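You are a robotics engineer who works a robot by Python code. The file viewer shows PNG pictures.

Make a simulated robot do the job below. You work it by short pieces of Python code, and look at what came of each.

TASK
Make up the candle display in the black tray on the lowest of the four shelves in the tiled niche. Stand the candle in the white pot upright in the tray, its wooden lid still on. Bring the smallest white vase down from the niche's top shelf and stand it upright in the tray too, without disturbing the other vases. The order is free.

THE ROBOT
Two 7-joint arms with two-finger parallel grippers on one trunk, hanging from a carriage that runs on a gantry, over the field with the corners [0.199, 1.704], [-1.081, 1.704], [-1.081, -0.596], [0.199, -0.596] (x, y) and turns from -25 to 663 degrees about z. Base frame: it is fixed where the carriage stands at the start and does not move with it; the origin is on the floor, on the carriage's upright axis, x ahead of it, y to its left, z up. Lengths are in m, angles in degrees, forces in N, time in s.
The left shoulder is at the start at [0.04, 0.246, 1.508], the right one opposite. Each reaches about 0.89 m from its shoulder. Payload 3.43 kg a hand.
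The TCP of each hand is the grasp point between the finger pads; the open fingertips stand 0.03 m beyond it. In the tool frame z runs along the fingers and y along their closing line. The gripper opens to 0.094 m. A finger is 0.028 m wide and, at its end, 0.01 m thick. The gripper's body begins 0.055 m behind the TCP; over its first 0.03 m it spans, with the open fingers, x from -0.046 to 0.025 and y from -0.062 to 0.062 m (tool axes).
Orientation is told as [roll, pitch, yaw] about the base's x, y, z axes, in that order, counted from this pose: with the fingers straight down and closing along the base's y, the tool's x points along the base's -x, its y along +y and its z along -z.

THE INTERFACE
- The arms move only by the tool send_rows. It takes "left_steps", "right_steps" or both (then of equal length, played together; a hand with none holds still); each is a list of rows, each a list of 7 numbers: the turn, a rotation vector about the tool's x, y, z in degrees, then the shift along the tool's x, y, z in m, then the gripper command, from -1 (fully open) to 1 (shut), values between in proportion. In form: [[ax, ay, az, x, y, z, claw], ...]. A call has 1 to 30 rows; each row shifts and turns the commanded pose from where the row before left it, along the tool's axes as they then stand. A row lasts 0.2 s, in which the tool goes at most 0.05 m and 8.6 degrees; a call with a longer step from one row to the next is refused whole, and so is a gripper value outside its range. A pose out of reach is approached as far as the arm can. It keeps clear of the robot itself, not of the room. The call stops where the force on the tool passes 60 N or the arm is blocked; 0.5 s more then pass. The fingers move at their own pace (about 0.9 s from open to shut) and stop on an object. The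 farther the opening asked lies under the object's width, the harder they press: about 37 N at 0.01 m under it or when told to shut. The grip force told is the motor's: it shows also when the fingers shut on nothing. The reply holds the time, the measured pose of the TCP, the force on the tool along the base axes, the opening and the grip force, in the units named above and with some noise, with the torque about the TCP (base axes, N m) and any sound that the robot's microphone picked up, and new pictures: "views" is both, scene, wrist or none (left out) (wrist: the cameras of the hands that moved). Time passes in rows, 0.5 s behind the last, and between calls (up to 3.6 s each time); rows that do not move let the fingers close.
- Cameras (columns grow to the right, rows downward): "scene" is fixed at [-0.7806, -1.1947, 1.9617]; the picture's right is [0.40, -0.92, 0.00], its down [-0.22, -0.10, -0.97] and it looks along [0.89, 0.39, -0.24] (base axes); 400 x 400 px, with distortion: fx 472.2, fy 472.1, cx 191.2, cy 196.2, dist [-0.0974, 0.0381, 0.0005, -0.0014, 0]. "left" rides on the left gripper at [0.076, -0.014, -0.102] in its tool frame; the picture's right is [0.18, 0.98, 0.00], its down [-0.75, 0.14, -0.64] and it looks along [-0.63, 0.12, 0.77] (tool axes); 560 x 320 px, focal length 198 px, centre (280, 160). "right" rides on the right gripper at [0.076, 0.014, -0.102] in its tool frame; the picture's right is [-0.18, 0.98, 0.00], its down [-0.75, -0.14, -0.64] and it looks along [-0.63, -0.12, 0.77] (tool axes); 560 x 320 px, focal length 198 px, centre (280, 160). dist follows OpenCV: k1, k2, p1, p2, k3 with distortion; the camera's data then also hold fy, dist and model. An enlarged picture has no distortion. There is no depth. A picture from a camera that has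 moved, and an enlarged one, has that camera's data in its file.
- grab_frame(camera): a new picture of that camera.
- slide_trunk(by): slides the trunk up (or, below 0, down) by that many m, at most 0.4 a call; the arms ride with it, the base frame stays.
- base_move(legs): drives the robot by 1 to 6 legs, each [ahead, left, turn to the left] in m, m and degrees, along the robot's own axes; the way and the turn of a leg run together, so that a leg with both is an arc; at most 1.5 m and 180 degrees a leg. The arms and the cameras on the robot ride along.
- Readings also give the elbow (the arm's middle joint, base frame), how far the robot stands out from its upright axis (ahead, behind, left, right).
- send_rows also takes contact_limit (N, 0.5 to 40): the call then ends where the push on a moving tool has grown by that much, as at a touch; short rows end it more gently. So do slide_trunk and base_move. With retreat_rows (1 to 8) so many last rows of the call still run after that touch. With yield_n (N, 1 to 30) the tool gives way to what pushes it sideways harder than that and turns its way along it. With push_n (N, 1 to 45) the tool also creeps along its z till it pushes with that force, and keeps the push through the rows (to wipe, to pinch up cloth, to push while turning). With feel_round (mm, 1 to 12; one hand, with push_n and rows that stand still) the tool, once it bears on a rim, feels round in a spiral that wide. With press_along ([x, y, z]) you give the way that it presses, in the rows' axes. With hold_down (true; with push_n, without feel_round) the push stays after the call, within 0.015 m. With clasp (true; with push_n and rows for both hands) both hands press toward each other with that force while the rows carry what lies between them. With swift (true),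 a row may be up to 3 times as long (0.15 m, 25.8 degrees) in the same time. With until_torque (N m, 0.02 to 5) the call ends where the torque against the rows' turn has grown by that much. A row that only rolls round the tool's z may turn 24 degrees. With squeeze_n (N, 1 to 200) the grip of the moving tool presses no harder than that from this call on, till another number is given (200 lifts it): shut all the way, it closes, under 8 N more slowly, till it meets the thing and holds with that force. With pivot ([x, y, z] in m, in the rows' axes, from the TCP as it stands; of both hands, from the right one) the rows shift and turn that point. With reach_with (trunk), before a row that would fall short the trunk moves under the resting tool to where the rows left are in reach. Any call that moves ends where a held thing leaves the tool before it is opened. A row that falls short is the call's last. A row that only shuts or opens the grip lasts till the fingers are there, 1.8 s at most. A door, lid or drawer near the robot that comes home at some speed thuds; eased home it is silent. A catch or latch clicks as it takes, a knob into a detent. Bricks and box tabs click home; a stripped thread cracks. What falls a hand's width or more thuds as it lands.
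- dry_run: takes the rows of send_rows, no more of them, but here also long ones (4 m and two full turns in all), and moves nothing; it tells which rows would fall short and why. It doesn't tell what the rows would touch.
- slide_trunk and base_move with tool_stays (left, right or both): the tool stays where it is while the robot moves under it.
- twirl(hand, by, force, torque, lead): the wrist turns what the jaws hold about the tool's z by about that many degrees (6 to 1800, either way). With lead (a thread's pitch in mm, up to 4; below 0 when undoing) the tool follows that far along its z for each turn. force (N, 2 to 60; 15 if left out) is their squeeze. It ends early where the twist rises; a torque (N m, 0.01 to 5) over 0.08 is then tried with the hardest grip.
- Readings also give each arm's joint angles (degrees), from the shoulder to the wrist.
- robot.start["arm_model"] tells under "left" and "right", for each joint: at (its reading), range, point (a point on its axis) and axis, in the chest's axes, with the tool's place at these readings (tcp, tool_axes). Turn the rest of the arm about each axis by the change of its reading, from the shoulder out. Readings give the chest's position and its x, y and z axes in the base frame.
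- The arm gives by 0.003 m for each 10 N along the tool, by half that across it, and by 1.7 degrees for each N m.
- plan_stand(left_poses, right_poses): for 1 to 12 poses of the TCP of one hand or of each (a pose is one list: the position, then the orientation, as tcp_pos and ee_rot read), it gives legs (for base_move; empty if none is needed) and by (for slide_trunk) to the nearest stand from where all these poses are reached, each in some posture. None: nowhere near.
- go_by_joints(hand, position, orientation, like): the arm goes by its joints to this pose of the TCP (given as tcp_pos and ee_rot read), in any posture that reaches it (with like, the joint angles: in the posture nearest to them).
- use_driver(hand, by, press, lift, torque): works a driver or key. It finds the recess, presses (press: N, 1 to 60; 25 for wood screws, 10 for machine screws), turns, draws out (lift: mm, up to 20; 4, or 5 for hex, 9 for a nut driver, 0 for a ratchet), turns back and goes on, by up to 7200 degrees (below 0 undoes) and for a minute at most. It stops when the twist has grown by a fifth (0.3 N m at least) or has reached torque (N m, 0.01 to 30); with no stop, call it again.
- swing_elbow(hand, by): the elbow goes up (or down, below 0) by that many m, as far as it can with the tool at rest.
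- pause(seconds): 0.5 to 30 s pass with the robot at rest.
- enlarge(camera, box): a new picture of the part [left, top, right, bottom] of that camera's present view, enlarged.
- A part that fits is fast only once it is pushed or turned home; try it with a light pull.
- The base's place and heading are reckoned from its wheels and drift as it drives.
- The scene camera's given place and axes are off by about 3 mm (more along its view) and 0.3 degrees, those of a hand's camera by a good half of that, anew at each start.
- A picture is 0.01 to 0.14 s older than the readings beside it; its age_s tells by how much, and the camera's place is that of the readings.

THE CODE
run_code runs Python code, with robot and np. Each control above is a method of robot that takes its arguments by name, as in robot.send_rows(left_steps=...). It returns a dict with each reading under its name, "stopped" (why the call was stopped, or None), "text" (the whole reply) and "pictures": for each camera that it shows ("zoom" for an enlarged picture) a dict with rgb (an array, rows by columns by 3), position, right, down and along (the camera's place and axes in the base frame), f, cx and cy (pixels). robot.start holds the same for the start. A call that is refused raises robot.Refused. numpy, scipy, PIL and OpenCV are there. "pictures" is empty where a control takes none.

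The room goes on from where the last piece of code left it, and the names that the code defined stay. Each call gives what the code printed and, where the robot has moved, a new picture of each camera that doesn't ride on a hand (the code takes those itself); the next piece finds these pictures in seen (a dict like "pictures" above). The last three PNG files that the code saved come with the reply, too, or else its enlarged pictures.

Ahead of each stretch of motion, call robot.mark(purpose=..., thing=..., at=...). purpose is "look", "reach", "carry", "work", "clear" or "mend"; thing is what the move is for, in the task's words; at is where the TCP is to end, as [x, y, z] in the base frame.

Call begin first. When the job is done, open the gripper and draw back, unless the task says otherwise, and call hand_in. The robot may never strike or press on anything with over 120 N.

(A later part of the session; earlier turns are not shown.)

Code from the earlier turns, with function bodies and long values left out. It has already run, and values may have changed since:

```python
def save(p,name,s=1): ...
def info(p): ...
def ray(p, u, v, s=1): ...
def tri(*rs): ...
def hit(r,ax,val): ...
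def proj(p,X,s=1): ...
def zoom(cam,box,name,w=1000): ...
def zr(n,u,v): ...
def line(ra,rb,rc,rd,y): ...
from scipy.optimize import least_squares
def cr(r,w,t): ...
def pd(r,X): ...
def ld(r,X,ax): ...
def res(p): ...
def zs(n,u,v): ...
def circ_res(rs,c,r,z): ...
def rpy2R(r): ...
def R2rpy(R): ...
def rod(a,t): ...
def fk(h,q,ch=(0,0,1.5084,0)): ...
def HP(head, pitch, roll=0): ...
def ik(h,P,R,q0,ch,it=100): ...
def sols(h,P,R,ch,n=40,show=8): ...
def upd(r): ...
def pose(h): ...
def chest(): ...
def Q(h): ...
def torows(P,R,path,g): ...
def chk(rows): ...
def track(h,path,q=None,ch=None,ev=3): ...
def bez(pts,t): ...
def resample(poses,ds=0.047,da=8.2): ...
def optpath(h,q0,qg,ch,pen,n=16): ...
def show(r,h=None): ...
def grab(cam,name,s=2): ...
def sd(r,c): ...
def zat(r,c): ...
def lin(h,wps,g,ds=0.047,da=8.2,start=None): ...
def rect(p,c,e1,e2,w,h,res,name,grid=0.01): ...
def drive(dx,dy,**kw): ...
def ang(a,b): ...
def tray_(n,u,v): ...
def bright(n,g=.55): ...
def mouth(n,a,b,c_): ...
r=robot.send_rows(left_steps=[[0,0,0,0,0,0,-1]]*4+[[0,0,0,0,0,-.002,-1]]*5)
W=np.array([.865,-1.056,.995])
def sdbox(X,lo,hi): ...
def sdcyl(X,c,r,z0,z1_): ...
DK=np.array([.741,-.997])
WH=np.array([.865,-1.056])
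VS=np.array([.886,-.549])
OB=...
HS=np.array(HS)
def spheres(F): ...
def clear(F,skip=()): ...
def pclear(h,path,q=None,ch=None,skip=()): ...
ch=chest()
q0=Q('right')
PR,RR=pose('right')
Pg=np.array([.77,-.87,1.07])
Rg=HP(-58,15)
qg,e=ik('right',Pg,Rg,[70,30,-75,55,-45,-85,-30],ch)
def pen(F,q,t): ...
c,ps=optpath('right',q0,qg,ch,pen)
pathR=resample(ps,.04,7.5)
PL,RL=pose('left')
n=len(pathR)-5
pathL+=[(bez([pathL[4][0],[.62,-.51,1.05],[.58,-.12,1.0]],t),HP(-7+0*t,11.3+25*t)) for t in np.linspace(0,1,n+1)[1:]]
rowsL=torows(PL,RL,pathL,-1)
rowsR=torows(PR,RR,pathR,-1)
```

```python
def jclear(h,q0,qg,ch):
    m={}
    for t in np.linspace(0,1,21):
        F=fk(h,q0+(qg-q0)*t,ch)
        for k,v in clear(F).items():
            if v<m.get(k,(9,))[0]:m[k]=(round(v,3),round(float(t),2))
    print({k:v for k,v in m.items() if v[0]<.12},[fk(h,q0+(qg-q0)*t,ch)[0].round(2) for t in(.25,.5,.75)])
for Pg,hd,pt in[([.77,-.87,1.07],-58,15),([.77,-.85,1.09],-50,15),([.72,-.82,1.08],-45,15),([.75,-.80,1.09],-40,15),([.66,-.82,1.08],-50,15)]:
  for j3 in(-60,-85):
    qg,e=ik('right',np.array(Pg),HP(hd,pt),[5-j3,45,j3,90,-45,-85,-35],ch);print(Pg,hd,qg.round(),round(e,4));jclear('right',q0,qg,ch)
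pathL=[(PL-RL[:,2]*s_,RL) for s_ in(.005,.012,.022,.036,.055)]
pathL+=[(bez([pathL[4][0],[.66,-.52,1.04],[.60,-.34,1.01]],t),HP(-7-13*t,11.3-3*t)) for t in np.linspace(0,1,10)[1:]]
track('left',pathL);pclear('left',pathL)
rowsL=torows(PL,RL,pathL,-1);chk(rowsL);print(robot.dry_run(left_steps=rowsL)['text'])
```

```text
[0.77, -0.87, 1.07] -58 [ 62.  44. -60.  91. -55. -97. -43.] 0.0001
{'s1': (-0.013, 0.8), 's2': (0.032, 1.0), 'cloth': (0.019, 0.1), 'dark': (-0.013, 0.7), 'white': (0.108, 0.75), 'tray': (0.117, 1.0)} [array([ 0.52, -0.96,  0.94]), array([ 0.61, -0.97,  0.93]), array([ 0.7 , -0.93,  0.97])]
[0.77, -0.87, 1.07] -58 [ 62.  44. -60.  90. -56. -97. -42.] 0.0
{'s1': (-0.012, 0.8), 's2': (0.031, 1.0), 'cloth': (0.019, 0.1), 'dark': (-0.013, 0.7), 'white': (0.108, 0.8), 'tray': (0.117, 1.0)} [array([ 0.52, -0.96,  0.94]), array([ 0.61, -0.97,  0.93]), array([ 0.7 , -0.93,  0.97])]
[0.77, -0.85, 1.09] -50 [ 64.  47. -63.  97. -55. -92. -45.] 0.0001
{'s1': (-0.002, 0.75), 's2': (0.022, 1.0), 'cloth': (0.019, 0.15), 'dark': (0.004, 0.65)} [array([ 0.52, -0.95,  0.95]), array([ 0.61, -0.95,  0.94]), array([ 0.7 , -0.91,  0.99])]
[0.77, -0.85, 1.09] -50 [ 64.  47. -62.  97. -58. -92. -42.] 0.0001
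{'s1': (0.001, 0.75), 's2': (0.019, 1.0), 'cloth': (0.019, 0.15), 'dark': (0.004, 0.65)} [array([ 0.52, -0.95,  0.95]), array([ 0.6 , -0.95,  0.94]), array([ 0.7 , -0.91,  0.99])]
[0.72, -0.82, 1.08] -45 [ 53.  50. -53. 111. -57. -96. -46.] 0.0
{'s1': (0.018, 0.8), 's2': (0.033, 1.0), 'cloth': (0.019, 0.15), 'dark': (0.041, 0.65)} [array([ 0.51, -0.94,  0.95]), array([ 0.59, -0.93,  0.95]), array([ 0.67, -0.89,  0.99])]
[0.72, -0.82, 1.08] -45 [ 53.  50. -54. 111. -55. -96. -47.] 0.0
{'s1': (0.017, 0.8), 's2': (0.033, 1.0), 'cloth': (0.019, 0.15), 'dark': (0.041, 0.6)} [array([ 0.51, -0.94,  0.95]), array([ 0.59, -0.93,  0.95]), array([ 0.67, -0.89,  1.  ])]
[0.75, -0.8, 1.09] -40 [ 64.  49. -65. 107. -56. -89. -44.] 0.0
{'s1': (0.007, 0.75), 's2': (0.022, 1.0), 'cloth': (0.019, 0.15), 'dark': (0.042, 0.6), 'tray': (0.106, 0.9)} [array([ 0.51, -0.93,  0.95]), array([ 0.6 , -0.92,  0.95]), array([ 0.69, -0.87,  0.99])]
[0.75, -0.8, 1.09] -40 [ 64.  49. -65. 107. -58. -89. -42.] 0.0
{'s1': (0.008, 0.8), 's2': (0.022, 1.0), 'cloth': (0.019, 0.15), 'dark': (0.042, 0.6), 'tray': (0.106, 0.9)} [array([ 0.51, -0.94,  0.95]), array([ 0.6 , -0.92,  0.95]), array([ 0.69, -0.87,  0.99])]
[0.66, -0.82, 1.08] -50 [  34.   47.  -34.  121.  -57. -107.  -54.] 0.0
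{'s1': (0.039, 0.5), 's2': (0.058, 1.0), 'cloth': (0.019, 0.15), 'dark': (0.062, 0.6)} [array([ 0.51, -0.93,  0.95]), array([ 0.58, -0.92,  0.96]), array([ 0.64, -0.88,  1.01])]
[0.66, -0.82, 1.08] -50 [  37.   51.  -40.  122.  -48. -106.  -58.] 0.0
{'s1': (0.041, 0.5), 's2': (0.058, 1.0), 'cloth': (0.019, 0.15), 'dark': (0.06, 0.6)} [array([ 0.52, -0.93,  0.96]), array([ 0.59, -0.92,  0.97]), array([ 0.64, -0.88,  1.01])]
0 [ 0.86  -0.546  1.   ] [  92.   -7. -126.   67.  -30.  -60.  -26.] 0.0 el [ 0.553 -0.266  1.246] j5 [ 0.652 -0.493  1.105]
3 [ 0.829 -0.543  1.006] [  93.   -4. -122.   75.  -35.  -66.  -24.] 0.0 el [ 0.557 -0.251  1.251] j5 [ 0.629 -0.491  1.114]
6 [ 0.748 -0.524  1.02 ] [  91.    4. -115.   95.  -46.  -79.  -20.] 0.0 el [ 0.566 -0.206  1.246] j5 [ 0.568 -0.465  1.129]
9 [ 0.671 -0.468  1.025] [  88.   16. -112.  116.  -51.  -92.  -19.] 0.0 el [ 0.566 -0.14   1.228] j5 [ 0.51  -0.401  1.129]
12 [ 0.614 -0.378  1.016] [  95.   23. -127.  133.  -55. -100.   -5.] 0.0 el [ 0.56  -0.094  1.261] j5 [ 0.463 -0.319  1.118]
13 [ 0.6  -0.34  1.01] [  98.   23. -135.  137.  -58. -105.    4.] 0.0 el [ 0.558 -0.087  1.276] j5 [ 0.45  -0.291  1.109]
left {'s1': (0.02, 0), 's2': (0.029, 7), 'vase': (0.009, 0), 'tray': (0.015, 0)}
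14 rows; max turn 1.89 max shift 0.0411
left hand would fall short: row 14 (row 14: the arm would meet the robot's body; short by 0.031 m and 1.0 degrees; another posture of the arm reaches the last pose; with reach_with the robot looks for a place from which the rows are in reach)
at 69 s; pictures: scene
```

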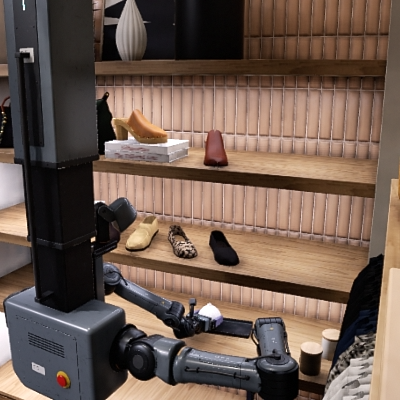

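```python
pathL=[(PL-RL[:,2]*s_,RL) for s_ in(.005,.012,.022,.036,.055)]
pathL+=[(bez([pathL[4][0],[.66,-.52,1.03],[.615,-.41,1.02]],t),HP(-7-17*t,11.3-9*t)) for t in np.linspace(0,1,8)[1:]]
rowsL=torows(PL,RL,pathL,-1);chk(rowsL);qL=pclear('left',pathL);d=robot.dry_run(left_steps=rowsL)['text'];print(d)
print(clear(fk('left',qL,(.197,-.42,1.251,8))))
if d.startswith('every'):
    robot.mark(purpose='clear',thing='smallest white vase',at=[.615,-.41,1.02])
    r=robot.send_rows(left_steps=rowsL);show(r,'left')
    grab('left','l21');zoom('scene',[165,275,265,375],'s10');zoom('left',[160,30,330,150],'l21z')
for bx in(.06,0.0,-.06):
  chb=(bx,-.42,1.251,8)
  for hd,pp in[(-75,[.83,-.87,1.06]),(-65,[.81,-.86,1.06])]:
    qg,e=ik('right',np.array(pp)+[bx-.197,0,0],HP(hd,15),[65,50,-65,80,-50,-90,-30],chb);print(bx,hd,qg.round(),round(e,4));jclear('right',q0,qg,chb)
```

```text
12 rows; max turn 3.15 max shift 0.042
left {'s1': (0.02, 0), 's2': (0.027, 8), 'vase': (0.009, 0), 'tray': (0.015, 0)}
every row is in reach
{'s1': 0.057716583717488446, 's2': 0.06626013045785546, 'wall': 0.7805063097296716, 'cloth': 0.7220855139367912, 'dark': 0.5881143290898803, 'white': 0.6724672126798552, 'vase': 0.2392107770358996, 'cab': 0.4574659908489481, 'tray': 0.20320183186658763}
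stopped: None
  clock 73.8
  left_tcp_pos [0.6171, -0.4071, 1.0211]
  left_ee_rot [4.6, 87.7, 160.1]
  left_contact_force [-0.5, -0.3, -0.5]
  left_ft_torque [0.01, -0.03, 0.01]
  left_gripper_width 0.0939
  left_grasp_force 0.0
  left_joint angles [38.2, 36.1, -95.7, 128.0, 73.2, -35.5, -169.3]
  left_elbow [0.4258, -0.0149, 1.0175]
  left joints allow a turn about the tool's z of [0.0, -350.0]
  trunk travel left (down, up) [-0.403, 0.378]
  robot x, y, heading [0.162, -0.4084, -6.3]
  stands out [0.499, 0.094, 0.488, 0.656]
  chest position [0.1619, -0.4071, 1.2504]
  chest axes [[0.9943, -0.1071, 0.0001], [0.1071, 0.9943, -0.0001], [-0.0001, 0.0001, 1.0]]
s10 (400, 400, 3) 2.5
l21z (320, 560, 3) 1.7857142857142858
0.06 -75 [  44.   49.  -39.   89.  -39. -115.  -55.] 0.0
{'s1': (0.012, 0.75), 's2': (0.052, 1.0), 'cloth': (0.026, 0.15), 'dark': (0.007, 0.65)} [array([ 0.57, -0.89,  0.97]), array([ 0.64, -0.92,  0.98]), array([ 0.68, -0.92,  1.01])]
0.06 -65 [  35.   49.  -26.   99.  -58. -113.  -46.] 0.0001
{'s1': (0.04, 0.75), 's2': (0.058, 1.0), 'cloth': (0.026, 0.2), 'dark': (0.036, 0.65)} [array([ 0.55, -0.88,  0.97]), array([ 0.62, -0.91,  0.98]), array([ 0.66, -0.9 ,  1.01])]
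0.0 -75 [  44.   49.  -39.   89.  -39. -115.  -55.] 0.0
{'s1': (0.057, 0.5), 's2': (0.07, 1.0), 'cloth': (0.026, 0.15), 'dark': (0.044, 0.75)} [array([ 0.51, -0.89,  0.97]), array([ 0.58, -0.92,  0.98]), array([ 0.62, -0.92,  1.01])]
0.0 -65 [  35.   49.  -26.   99.  -58. -113.  -46.] 0.0001
{'s1': (0.064, 0.65), 's2': (0.092, 1.0), 'cloth': (0.026, 0.2), 'dark': (0.076, 0.75)} [array([ 0.49, -0.88,  0.97]), array([ 0.56, -0.91,  0.98]), array([ 0.6 , -0.9 ,  1.01])]
-0.06 -75 [  44.   49.  -39.   89.  -39. -115.  -55.] 0.0
{'s1': (0.079, 0.75), 's2': (0.113, 1.0), 'cloth': (0.026, 0.15), 'dark': (0.092, 0.8)} [array([ 0.45, -0.89,  0.97]), array([ 0.52, -0.92,  0.98]), array([ 0.56, -0.92,  1.01])]
-0.06 -65 [  35.   49.  -26.   99.  -58. -113.  -46.] 0.0001
{'s1': (0.094, 0.8), 'cloth': (0.026, 0.2)} [array([ 0.43, -0.88,  0.97]), array([ 0.5 , -0.91,  0.98]), array([ 0.54, -0.9 ,  1.01])]
at 74 s; pictures: scene, l21.png, s10.png, l21z.png
```

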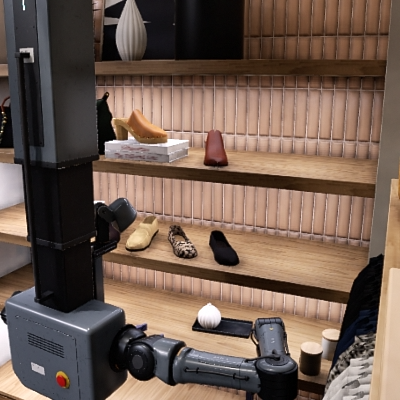

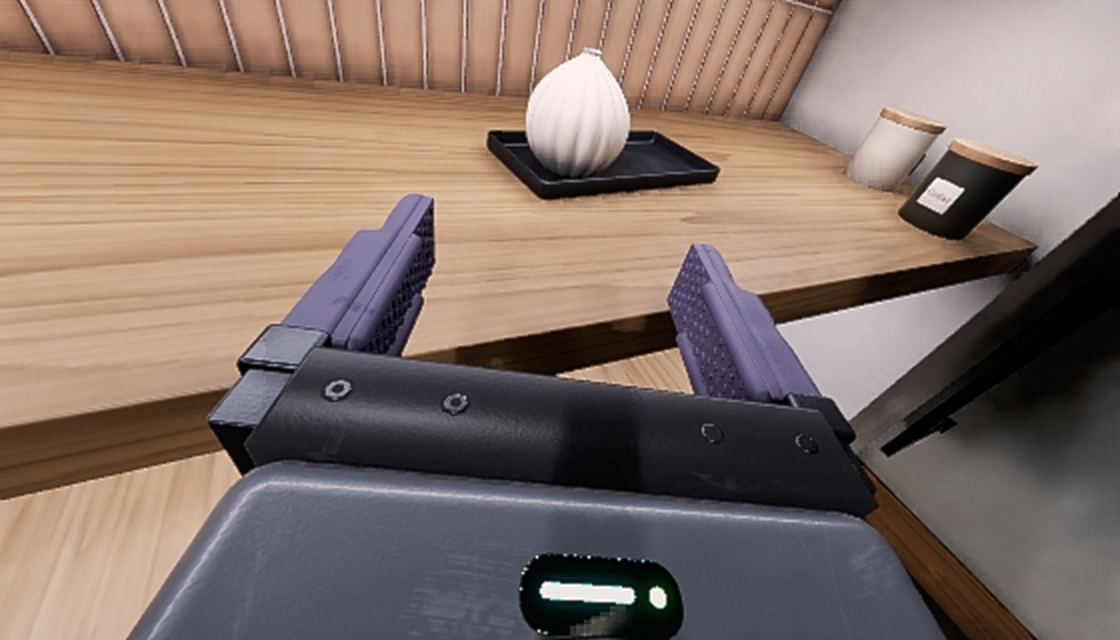

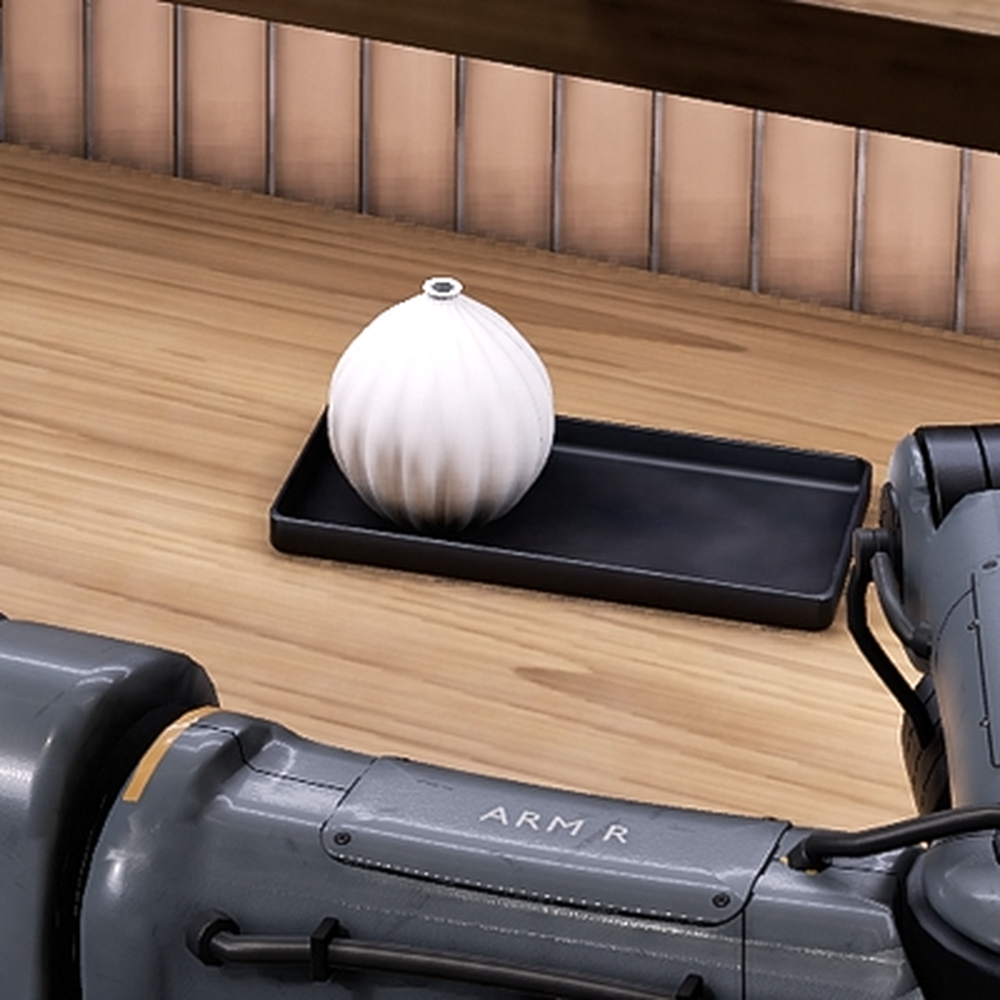

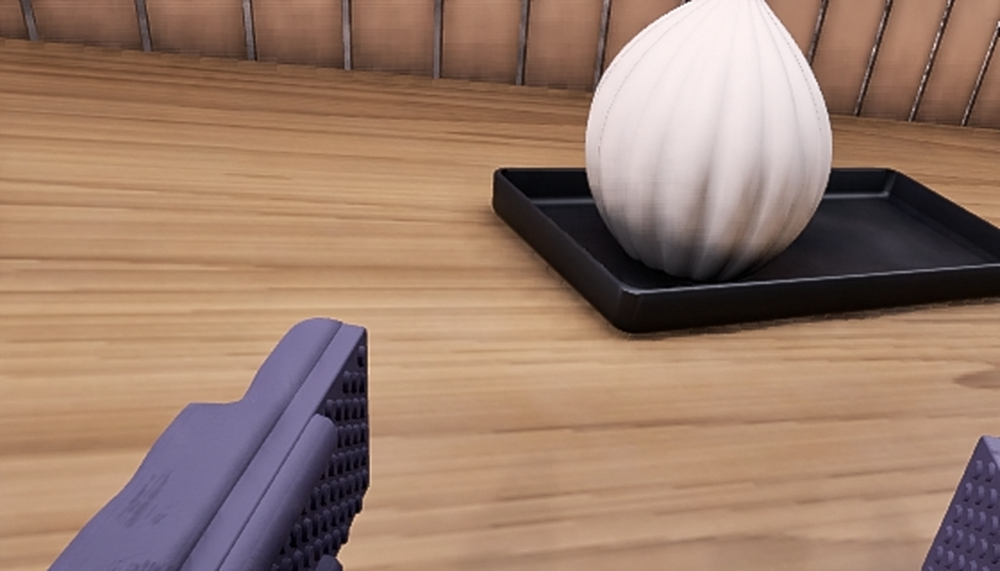

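```python
print('rail',hit(tray_('fl',512,164),0,.014),hit(tray_('fl',536,180),0,.012),hit(tray_('fl',315,500),0,.014),hit(tray_('fl',380,490),0,.012),hit(tray_('fl',572,54),0,.014))
zoom('left',[405,40,535,130],'lcz')
Rg=HP(-84,15);G=np.array([.865,-1.056,.998])-.003*Rg[:,2]
T=np.array([.902,-.672,1.003])
def fullpath():
    a=[(G,Rg),(G-.09*Rg[:,2],Rg),(np.array([.83,-.89,1.05]),HP(-62,15))]
    b=[(G,Rg),(G+[0,0,.03],Rg),(np.array([.875,-.93,1.04]),HP(-68,15)),(np.array([.90,-.78,1.04]),HP(-15,15)),(T+[0,0,.035],HP(6,15)),(T,HP(6,15))]
    return resample(a,.02,5),resample(b,.02,5)
for ch in[(.197,-.42,1.251,8),(.197,-.40,1.251,5),(.197,-.36,1.251,8),(.197,-.33,1.251,12),(.197,-.36,1.19,5)]:
    qg,e=ik('right',G,Rg,[68,48,-78,45,-40,-80,-38],ch);print(ch,qg.round(),round(e,4))
    for pth in fullpath():
        q=qg;qs=[]
        for p_,r_ in pth:q,e=ik('right',p_,r_,q,ch);qs.append(q)
        qs=np.array(qs);print('   min',qs.min(0).round(),'max',qs.max(0).round(),'end',q.round());pclear('right',pth,qg,ch,skip=('white',))
```

```text
rail [ 0.014  -0.0478  0.0054] [ 0.012  -0.0458  0.0065] [ 0.014  -0.0478 -0.0426] [ 0.012 -0.045 -0.039] [ 0.014  -0.0482  0.0321]
lcz (320, 560, 3) 1.7857142857142858
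(0.197, -0.42, 1.251, 8) [ 67.  51. -73.  49. -45. -84. -36.] 0.0
   min [  41.   48.  -68.   52.  -69. -106.  -34.] max [ 65.  53. -33.  92. -48. -88. -31.] end [  41.   53.  -33.   92.  -69. -104.  -33.]
right {'s1': (0.028, 0), 's2': (0.043, 8), 'wall': (0.082, 0), 'dark': (0.016, 0), 'tray': (0.068, 4)}
   min [  60.   52. -147.   51.  -60.  -94.  -73.] max [112.  63. -58. 104.  23. -44. -30.] end [ 105.   52. -147.  101.   23.  -44.  -73.]
right {'s1': (0.027, 25), 's2': (0.035, 13), 'wall': (0.063, 0), 'cloth': (0.094, 14), 'dark': (0.016, 1), 'vase': (0.018, 25), 'tray': (0.009, 25)}
(0.197, -0.4, 1.251, 5) [ 71.  46. -79.  42. -39. -78. -41.] 0.0
   min [  50.   46.  -76.   46.  -66. -100.  -38.] max [ 70.  54. -46.  89. -42. -83. -32.] end [ 50.  54. -46.  89. -66. -99. -32.]
right {'s1': (0.028, 0), 's2': (0.039, 8), 'wall': (0.082, 0), 'dark': (0.016, 0), 'tray': (0.068, 4)}
   min [  67.   48. -144.   44.  -54.  -89.  -73.] max [108.  60. -69. 101.  22. -40. -34.] end [ 103.   51. -144.   98.   22.  -40.  -73.]
right {'s1': (0.027, 25), 's2': (0.038, 12), 'wall': (0.063, 0), 'cloth': (0.109, 15), 'dark': (0.016, 1), 'vase': (0.018, 25), 'tray': (0.009, 25)}
(0.197, -0.36, 1.251, 8) [ 71.  52. -82.  39. -36. -73. -42.] 0.0
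   min [ 52.  53. -79.  44. -69. -94. -39.] max [ 70.  63. -51.  89. -40. -77. -24.] end [ 52.  63. -51.  89. -69. -91. -24.]
right {'s1': (0.028, 0), 's2': (0.031, 8), 'wall': (0.082, 0), 'dark': (0.016, 0), 'tray': (0.068, 4)}
   min [  69.   53. -134.   42.  -52.  -83.  -83.] max [102.  72. -74. 102.  21. -34. -33.] end [  97.   65. -134.   99.   21.  -34.  -83.]
right {'s1': (0.027, 25), 's2': (0.04, 10), 'wall': (0.063, 0), 'dark': (0.016, 1), 'vase': (0.018, 25), 'tray': (0.009, 25)}
(0.197, -0.33, 1.251, 12) [ 69.  59. -82.  39. -35. -68. -42.] 0.0
   min [ 54.  60. -80.  44. -69. -88. -39.] max [ 68.  73. -57.  90. -39. -73. -19.] end [ 54.  73. -59.  90. -68. -84. -19.]
right {'s1': (0.028, 0), 's2': (0.026, 8), 'wall': (0.082, 0), 'dark': (0.016, 0), 'tray': (0.068, 4)}
   min [  69.   60. -118.   42.  -49.  -79.  -90.] max [ 88.  83. -77. 104.  20. -29. -33.] end [  84.   77. -118.  101.   20.  -29.  -90.]
right {'s1': (0.027, 25), 's2': (0.039, 6), 'wall': (0.063, 0), 'dark': (0.016, 1), 'vase': (0.018, 25), 'tray': (0.009, 25)}
(0.197, -0.36, 1.19, 5) [ 77.  50. -81.  42. -39. -75. -45.] 0.0
   min [ 53.  50. -78.  46. -74. -97. -43.] max [ 76.  57. -39.  89. -44. -80. -33.] end [ 53.  57. -39.  89. -74. -96. -33.]
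right {'s1': (0.028, 0), 's2': (0.038, 8), 'wall': (0.082, 0), 'dark': (0.016, 0), 'tray': (0.068, 4)}
   min [  73.   51. -116.   43.  -57.  -85.  -84.] max [ 97.  71. -69. 104.   7. -33. -37.] end [  93.   67. -116.  102.    7.  -33.  -84.]
right {'s1': (0.027, 25), 's2': (0.047, 8), 'wall': (0.063, 0), 'cloth': (0.114, 18), 'dark': (0.016, 1), 'vase': (0.018, 25), 'tray': (0.009, 25)}
at 74 s; pictures: lcz.png
```

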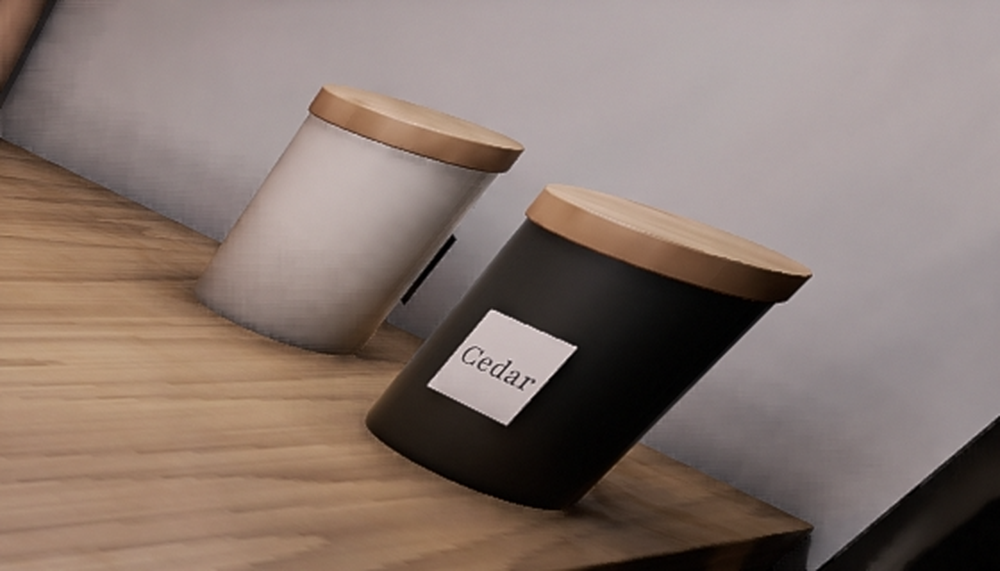

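```python
robot.mark(purpose='reach',thing='candle in the white pot',at=[.865,-1.053,.999])
r=robot.base_move(legs=[[-.161,.05,14]]);show(r,'right')
ch=chest();q0=Q('right')
Pp=np.array([.84+ch[0]-.196,-.885+ch[1]+.36,1.055]);Rp=HP(-70,15)
qg,e=ik('right',Pp,Rp,[60,60,-66,82,-45,-98,-40],ch);print(qg.round(),e);jclear('right',q0,qg,ch)
print(clear(fk('right',qg,(.196,-.36,ch[2],ch[3]))));print(clear(fk('left',Q('left'),(.196,-.36,ch[2],ch[3]))))
mc=min(min(v for k,v in clear(fk('right',q0+(qg-q0)*t,ch)).items()) for t in np.linspace(0,1,21));print(mc)
if r['stopped'] is None and mc>.04 and e<1e-3:
    r=robot.go_by_joints(hand='right',position=Pp.tolist(),orientation=R2rpy(Rp).tolist(),like=qg.tolist());show(r,'right')
grab('right','r4');grab('left','l22');
```

```text
stopped: None
  clock 75.8
  right_tcp_pos [0.401, -0.7805, 0.9758]
  right_ee_rot [0.0, 0.0, 7.7]
  right_contact_force [-0.6, -0.5, 0.2]
  right_ft_torque [0.02, -0.01, -0.01]
  right_gripper_width 0.0939
  right_grasp_force 0.0
  right_joint angles [-15.7, 95.5, 10.5, 119.4, -82.8, 2.0, 120.9]
  right_elbow [0.1573, -0.9264, 1.2775]
  trunk travel left (down, up) [-0.402, 0.379]
  robot x, y, heading [0.0, -0.3619, 7.8]
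  stands out [0.499, 0.094, 0.487, 0.656]
  chest position [0.0017, -0.3596, 1.2496]
  chest axes [[0.9909, 0.1347, 0.0003], [-0.1347, 0.9909, -0.0002], [-0.0003, 0.0001, 1.0]]
[  47.   58.  -44.   86.  -46. -100.  -48.] 8.055519087556952e-06
{'s1': (0.052, 0.6), 's2': (0.072, 1.0), 'cloth': (0.085, 0.15), 'dark': (0.056, 0.85)} [array([ 0.5 , -0.84,  0.97]), array([ 0.57, -0.88,  0.97]), array([ 0.62, -0.9 ,  1.  ])]
{'s1': 0.07880838702889159, 's2': 0.04739110351575465, 'wall': 0.21928605338271656, 'cloth': 0.16349912751604806, 'dark': 0.04672186306171006, 'white': 0.10137119170813846, 'vase': 0.10923642453945037, 'cab': 0.5048083870288915, 'tray': 0.08387731595287534}
{'s1': 0.05857198779557282, 's2': 0.1666911031013667, 'wall': 0.8421106893681993, 'cloth': 0.7831358205838116, 'dark': 0.649253679761026, 'white': 0.731683433741721, 'vase': 0.2804511853941418, 'cab': 0.45829563688518943, 'tray': 0.24141663798350982}
0.051788625922958666
stopped: None
  clock 79.7
  right_tcp_pos [0.644, -0.8853, 1.0546]
  right_ee_rot [0.5, 74.9, 110.5]
  right_contact_force [0.6, -0.1, 0.6]
  right_ft_torque [0.01, 0.04, 0.01]
  right_gripper_width 0.0939
  right_grasp_force 0.1
  right_joint angles [47.8, 57.7, -43.7, 84.9, -48.6, -99.7, -46.0]
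  right_elbow [0.2727, -0.8495, 1.1332]
  trunk travel left (down, up) [-0.402, 0.379]
  robot x, y, heading [-0.0003, -0.3618, 7.9]
  stands out [0.631, 0.094, 0.487, 0.651]
  chest position [0.0014, -0.3601, 1.2495]
  chest axes [[0.9909, 0.1349, -0.0001], [-0.1349, 0.9909, -0.0001], [0.0001, 0.0001, 1.0]]
at 80 s; pictures: scene, r4.png, l22.png
```

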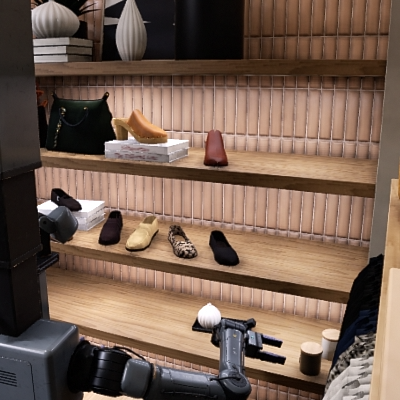

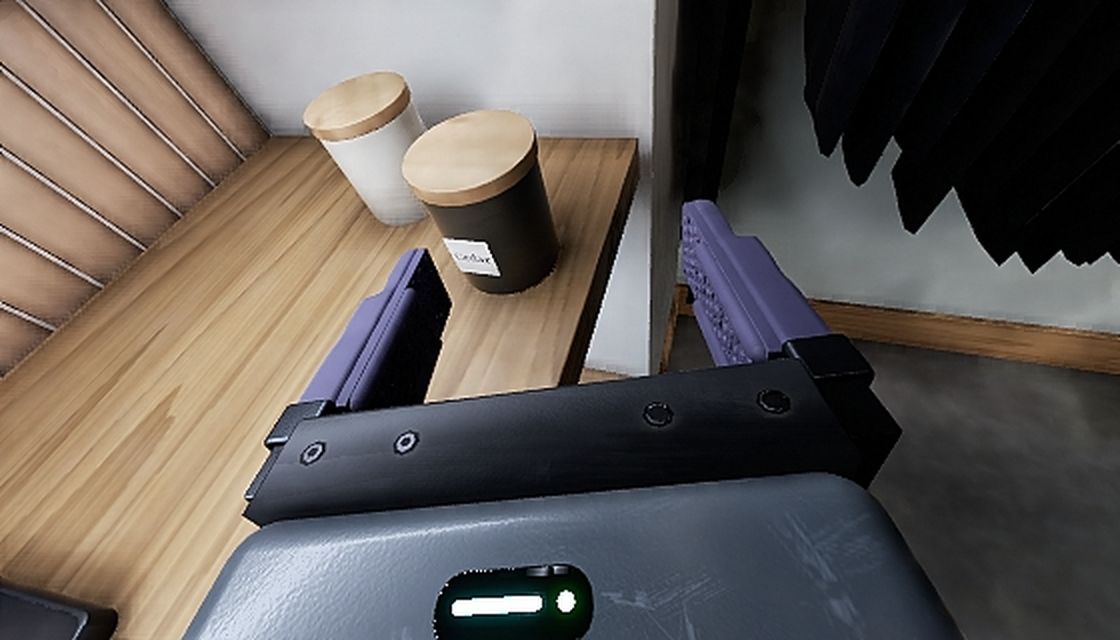

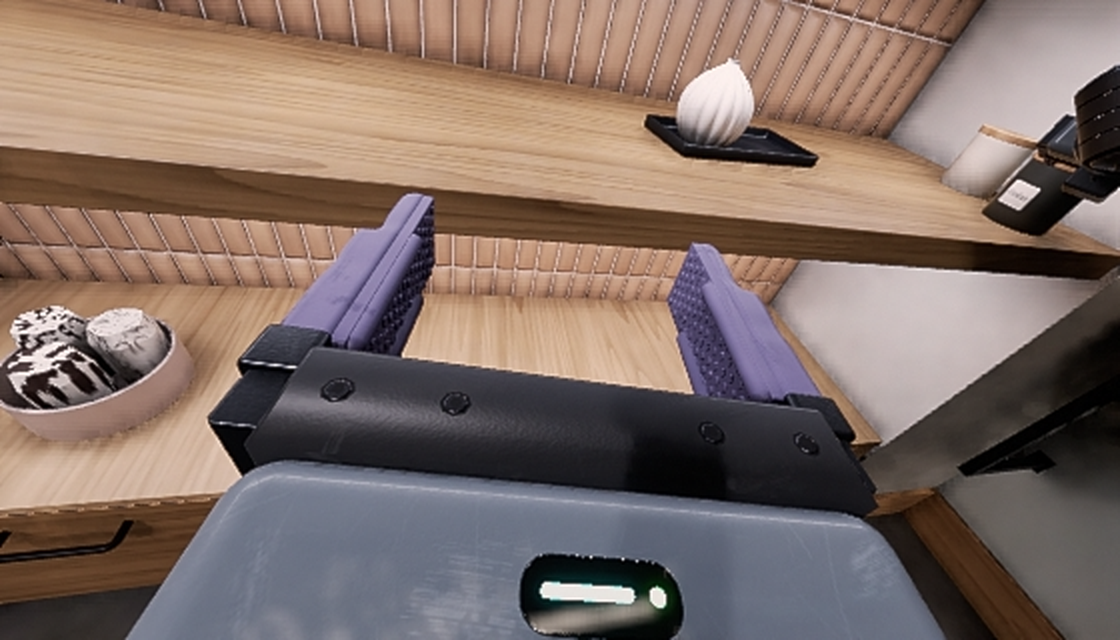

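```python
def fitc(n,pts,z):
    X=np.array([hit(zr(n,*u),2,z)[:2] for u in pts]);s=least_squares(lambda p:np.linalg.norm(X-p[:2],axis=1)-p[2],np.r_[X.mean(0),.04]);return s.x,np.abs(s.fun).max().round(4)
dk2=fitc('r4',[(402,163),(425,130),(470,112),(510,111),(534,135),(515,166),(470,189),(425,189)],1.037);wh2=fitc('r4',[(304,114),(330,87),(375,71),(405,82),(385,108),(335,129)],1.037);print(dk2,wh2)
P,R=pose('right');X=P+HS[:,:3]@R.T;print(X[:,1].min(),dk2[0][1]+.04)
if X[:,1].min()+.005>dk2[0][1]+.04+.015:
    robot.mark(purpose='reach',thing='candle in the white pot',at=[.865,-1.053,.999])
    r=drive(.194,.008);show(r,'right')
    p=grab('right','r5');zoom('right',[210,40,440,180],'r5z')
```

```text
(array([ 0.7392, -0.9925,  0.0393]), np.float64(0.0015)) (array([ 0.861 , -1.0494,  0.04  ]), np.float64(0.0015))
-0.9360342379686938 -0.9524691383268251
stopped: None
  clock 81.8
  right_tcp_pos [0.8391, -0.8782, 1.0554]
  right_ee_rot [0.2, 74.9, 110.1]
  right_contact_force [0.4, -0.1, 0.3]
  right_ft_torque [-0.02, 0.0, -0.01]
  right_gripper_width 0.0939
  right_grasp_force 0.1
  right_joint angles [47.6, 57.7, -43.5, 85.1, -48.6, -99.8, -46.0]
  right_elbow [0.4661, -0.8409, 1.1336]
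  trunk travel left (down, up) [-0.403, 0.378]
  robot x, y, heading [0.1925, -0.3517, 7.7]
  stands out [0.631, 0.094, 0.487, 0.651]
  chest position [0.1956, -0.3515, 1.2505]
  chest axes [[0.9911, 0.133, -0.0003], [-0.133, 0.9911, 0.0001], [0.0003, 0.0, 1.0]]
r5z (320, 560, 3) 1.7857142857142858
at 82 s; pictures: scene, r5.png, r5z.png
```

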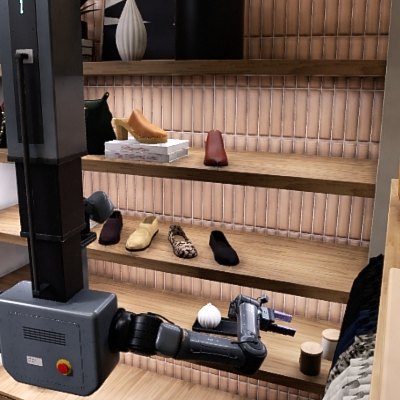

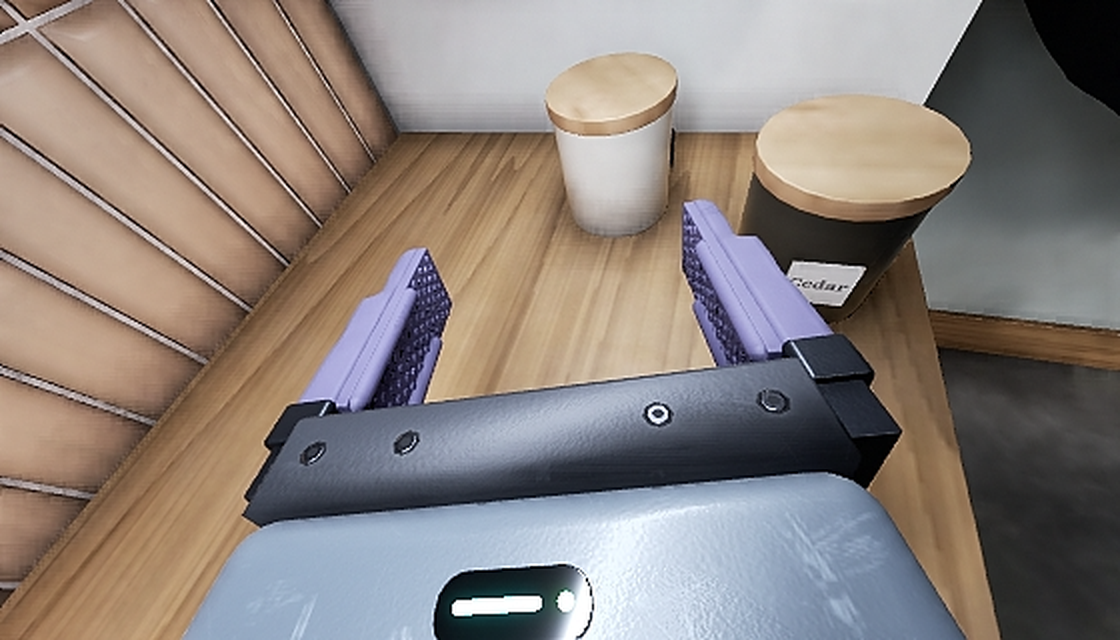

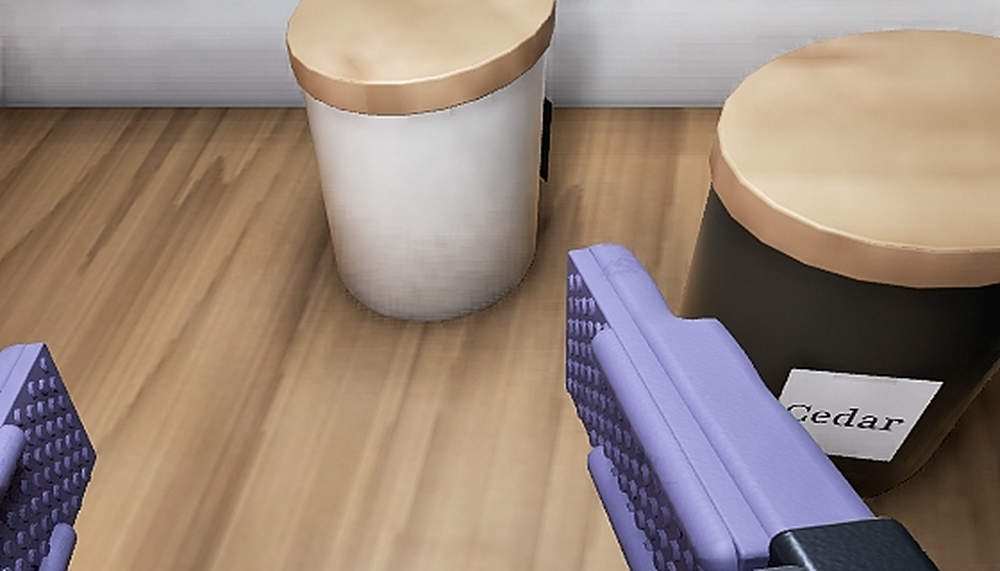

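```python
wpts=[(546,97),(560,72),(600,56),(640,53),(670,63),(678,80),(660,104),(620,120),(580,121),(555,111)]
dpts=[(756,145),(775,115),(820,98),(880,96),(935,111),(970,145),(950,185),(900,201),(840,198),(785,177)]
for z in(1.035,1.037,1.039):print(z,fitc('r5',wpts,z),fitc('r5',dpts,z))
print(fitc('r5z',[(342,280),(365,305),(420,321),(470,313),(510,292),(533,262)],.946))
WH=fitc('r5',wpts,1.037)[0][:2];DK=fitc('r5',dpts,1.037)[0][:2]
Rg=HP(-85,15);G=np.r_[WH,.997]-.002*Rg[:,2];PG=G-.085*Rg[:,2]
P,R=pose('right')
ps=[(bez([P,PG-.04*Rg[:,2],PG],t),HP(-70-15*min(1,t*1.2),15)) for t in np.linspace(0,1,20)]
path=resample(ps,.02,5);q=track('right',path);pclear('right',path)
p2=resample([(PG,Rg),(G,Rg)],.012);track('right',p2,q);pclear('right',p2,q)
rows=torows(P,R,path,-1);print(robot.dry_run(right_steps=torows(P,R,path+p2,-1))['text'])
```

```text
1.035 (array([ 0.8648, -1.0537,  0.0405]), np.float64(0.0016)) (array([ 0.7405, -0.9959,  0.0394]), np.float64(0.0012))
1.037 (array([ 0.8637, -1.0496,  0.0398]), np.float64(0.0016)) (array([ 0.7415, -0.9928,  0.0387]), np.float64(0.0012))
1.039 (array([ 0.8626, -1.0455,  0.0391]), np.float64(0.0016)) (array([ 0.7425, -0.9896,  0.0381]), np.float64(0.0011))
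(array([ 0.8645, -1.0522,  0.0375]), np.float64(0.0003))
0 [ 0.844 -0.895  1.047] [ 51.  57. -47.  80. -47. -99. -45.] 0.0 el [ 0.472 -0.838  1.138] j5 [ 0.746 -0.76   1.146]
3 [ 0.854 -0.948  1.025] [ 59.  53. -58.  61. -42. -95. -44.] 0.0 el [ 0.501 -0.817  1.15 ] j5 [ 0.783 -0.792  1.127]
4 [ 0.856 -0.966  1.02 ] [ 61.  53. -62.  57. -40. -92. -44.] 0.0 el [ 0.505 -0.815  1.156] j5 [ 0.788 -0.805  1.122]
right {'s1': (0.043, 4), 's2': (0.052, 0), 'dark': (0.019, 3), 'white': (0.037, 4), 'vase': (0.105, 0), 'tray': (0.064, 3)}
0 [ 0.857 -0.976  1.017] [ 63.  53. -64.  55. -39. -90. -44.] 0.0 el [ 0.506 -0.815  1.159] j5 [ 0.788 -0.813  1.12 ]
3 [ 0.86  -1.007  1.009] [ 65.  53. -70.  49. -35. -84. -46.] 0.0 el [ 0.51  -0.814  1.166] j5 [ 0.789 -0.834  1.112]
6 [ 0.863 -1.037  1.   ] [ 67.  52. -76.  42. -30. -77. -49.] 0.0 el [ 0.516 -0.808  1.168] j5 [ 0.789 -0.856  1.102]
7 [ 0.863 -1.048  0.998] [ 68.  51. -77.  39. -28. -75. -50.] 0.0 el [ 0.519 -0.804  1.168] j5 [ 0.789 -0.862  1.099]
right {'s1': (0.021, 7), 's2': (0.071, 3), 'wall': (0.07, 7), 'dark': (0.015, 6), 'white': (0.009, 7), 'tray': (0.068, 0)}
every row is in reach
at 82 s; pictures: scene
```

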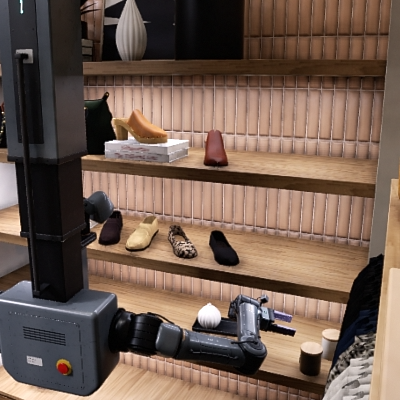

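```python
WH=np.array([.8643,-1.0515]);DK=np.array([.741,-.994])
Rg=HP(-87,15);G=np.r_[WH,.997]-.003*Rg[:,2];PG=G-.085*Rg[:,2]
ps=[(bez([P,PG-.04*Rg[:,2],PG],t),HP(-70-17*min(1,t*1.2),15)) for t in np.linspace(0,1,20)]
path=resample(ps,.017,4)+resample([(PG,Rg),(G-.004*Rg[:,2],Rg)],.012)+[(G,Rg)]
pclear('right',path);rows=torows(P,R,path,-1);d=robot.dry_run(right_steps=rows)['text'];print(d)
if d.startswith('every'):
    robot.mark(purpose='reach',thing='candle in the white pot',at=G.tolist())
    r=robot.send_rows(right_steps=rows);show(r,'right')
grab('right','r6');zoom('scene',[265,295,365,395],'s11');
```

```text
right {'s1': (0.022, 13), 's2': (0.051, 0), 'wall': (0.071, 13), 'dark': (0.018, 11), 'white': (0.01, 13), 'vase': (0.104, 0), 'tray': (0.064, 4)}
every row is in reach
stopped: None
  clock 84.8
  right_tcp_pos [0.864, -1.0483, 0.9985]
  right_ee_rot [0.4, 75.0, 93.3]
  right_contact_force [0.6, -0.3, 0.6]
  right_ft_torque [0.0, 0.01, 0.0]
  right_gripper_width 0.0939
  right_grasp_force 0.1
  right_joint angles [68.2, 49.0, -76.5, 34.7, -27.1, -75.0, -51.6]
  right_elbow [0.5262, -0.7923, 1.1663]
  right joints allow a turn about the tool's z of [300.0, -140.0]
  trunk travel left (down, up) [-0.403, 0.378]
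  robot x, y, heading [0.1927, -0.3517, 7.7]
  stands out [0.643, 0.094, 0.487, 0.816]
  chest position [0.1947, -0.3514, 1.2497]
  chest axes [[0.9911, 0.133, 0.0], [-0.133, 0.9911, 0.0], [0.0, 0.0, 1.0]]
s11 (400, 400, 3) 2.5
at 85 s; pictures: scene, r6.png, s11.png
```

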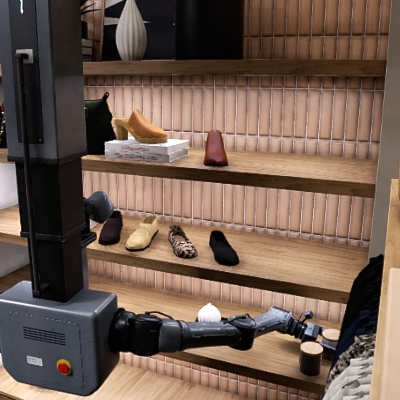

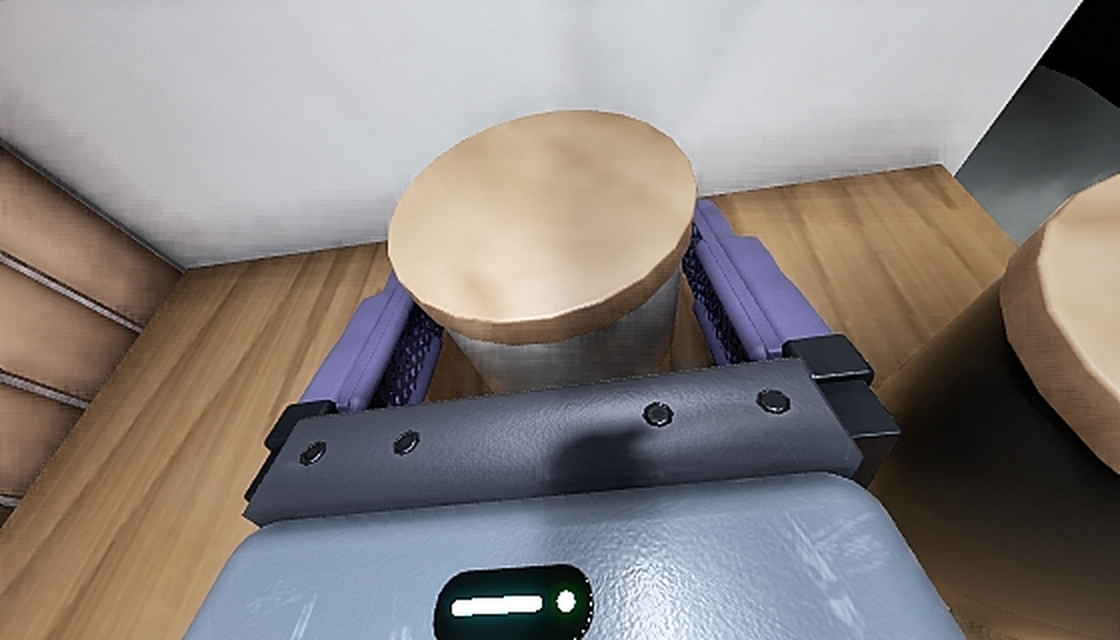

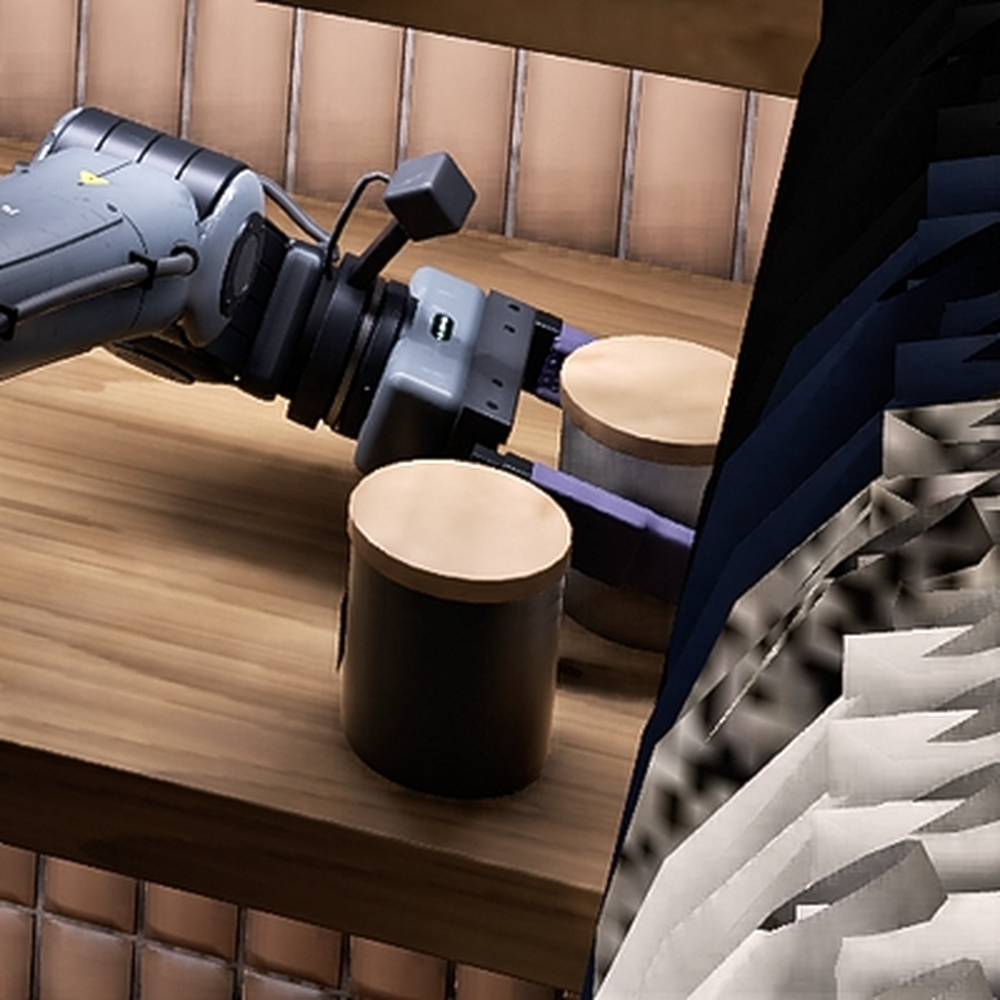

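```python
lp=[(388,238),(402,198),(445,152),(510,119),(575,110),(640,120),(683,152),(697,193),(672,250),(605,299),(510,322),(430,306)]
for z in(1.035,1.037):print(fitc('r6',lp,z))
c_=fitc('r6',lp,1.036)[0];P,R=pose('right');off=R.T@(np.r_[c_[:2],P[2]]-P);print(off)
if abs(off[1])<.004 and -.003<off[2]<.007:
    r=robot.send_rows(right_steps=[[0,0,0,0,0,0,1]]*3);show(r,'right')
    Pc,Rc_=pose('right')
    robot.mark(purpose='carry',thing='candle in the white pot',at=[.90,-.668,1.002])
    rows,path=lin('right',[(Pc+[.001,.003,.022],Rc_)],1,ds=.007)
    r=robot.send_rows(right_steps=rows);show(r,'right')
    grab('right','r7');zoom('scene',[265,295,365,395],'s12');
```

```text
(array([ 0.8645, -1.0548,  0.0399]), np.float64(0.0008))
(array([ 0.8639, -1.0521,  0.0387]), np.float64(0.0008))
[0.0013 0.0001 0.0049]
stopped: None
  clock 86.2
  right_tcp_pos [0.8639, -1.0482, 0.9986]
  right_ee_rot [0.4, 75.0, 93.3]
  right_contact_force [0.7, -0.5, -0.4]
  right_mean force [-0.17, -0.11, -0.12]
  right_ft_torque [-0.04, 0.0, -0.02]
  right_gripper_width 0.0788
  right_grasp_force 36.7
  right_joint angles [68.2, 49.0, -76.4, 34.8, -27.2, -75.0, -51.6]
  right_elbow [0.5262, -0.7923, 1.1663]
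  right joints allow a turn about the tool's z of [300.0, -140.0]
  trunk travel left (down, up) [-0.403, 0.378]
  robot x, y, heading [0.1927, -0.3517, 7.7]
  stands out [0.643, 0.094, 0.487, 0.816]
  chest position [0.1947, -0.3513, 1.2497]
  chest axes [[0.9911, 0.133, 0.0], [-0.133, 0.9911, 0.0], [0.0, 0.0, 1.0]]
stopped: None
  clock 87.4
  right_tcp_pos [0.8651, -1.0444, 1.0198]
  right_ee_rot [0.4, 74.9, 93.5]
  right_contact_force [-0.6, -0.2, -4.1]
  right_ft_torque [0.03, -0.01, 0.01]
  right_gripper_width 0.0788
  right_grasp_force 37.0
  right_joint angles [69.5, 51.1, -75.0, 38.9, -30.0, -77.5, -51.4]
  right_elbow [0.5241, -0.8056, 1.1726]
  right joints allow a turn about the tool's z of [310.0, -150.0]
  trunk travel left (down, up) [-0.403, 0.378]
  robot x, y, heading [0.1927, -0.3517, 7.7]
  stands out [0.643, 0.094, 0.488, 0.812]
  chest position [0.1945, -0.3511, 1.2497]
  chest axes [[0.9911, 0.133, -0.0002], [-0.133, 0.9911, 0.0003], [0.0003, -0.0002, 1.0]]
s12 (400, 400, 3) 2.5
at 87 s; pictures: scene, r7.png, s12.png
```

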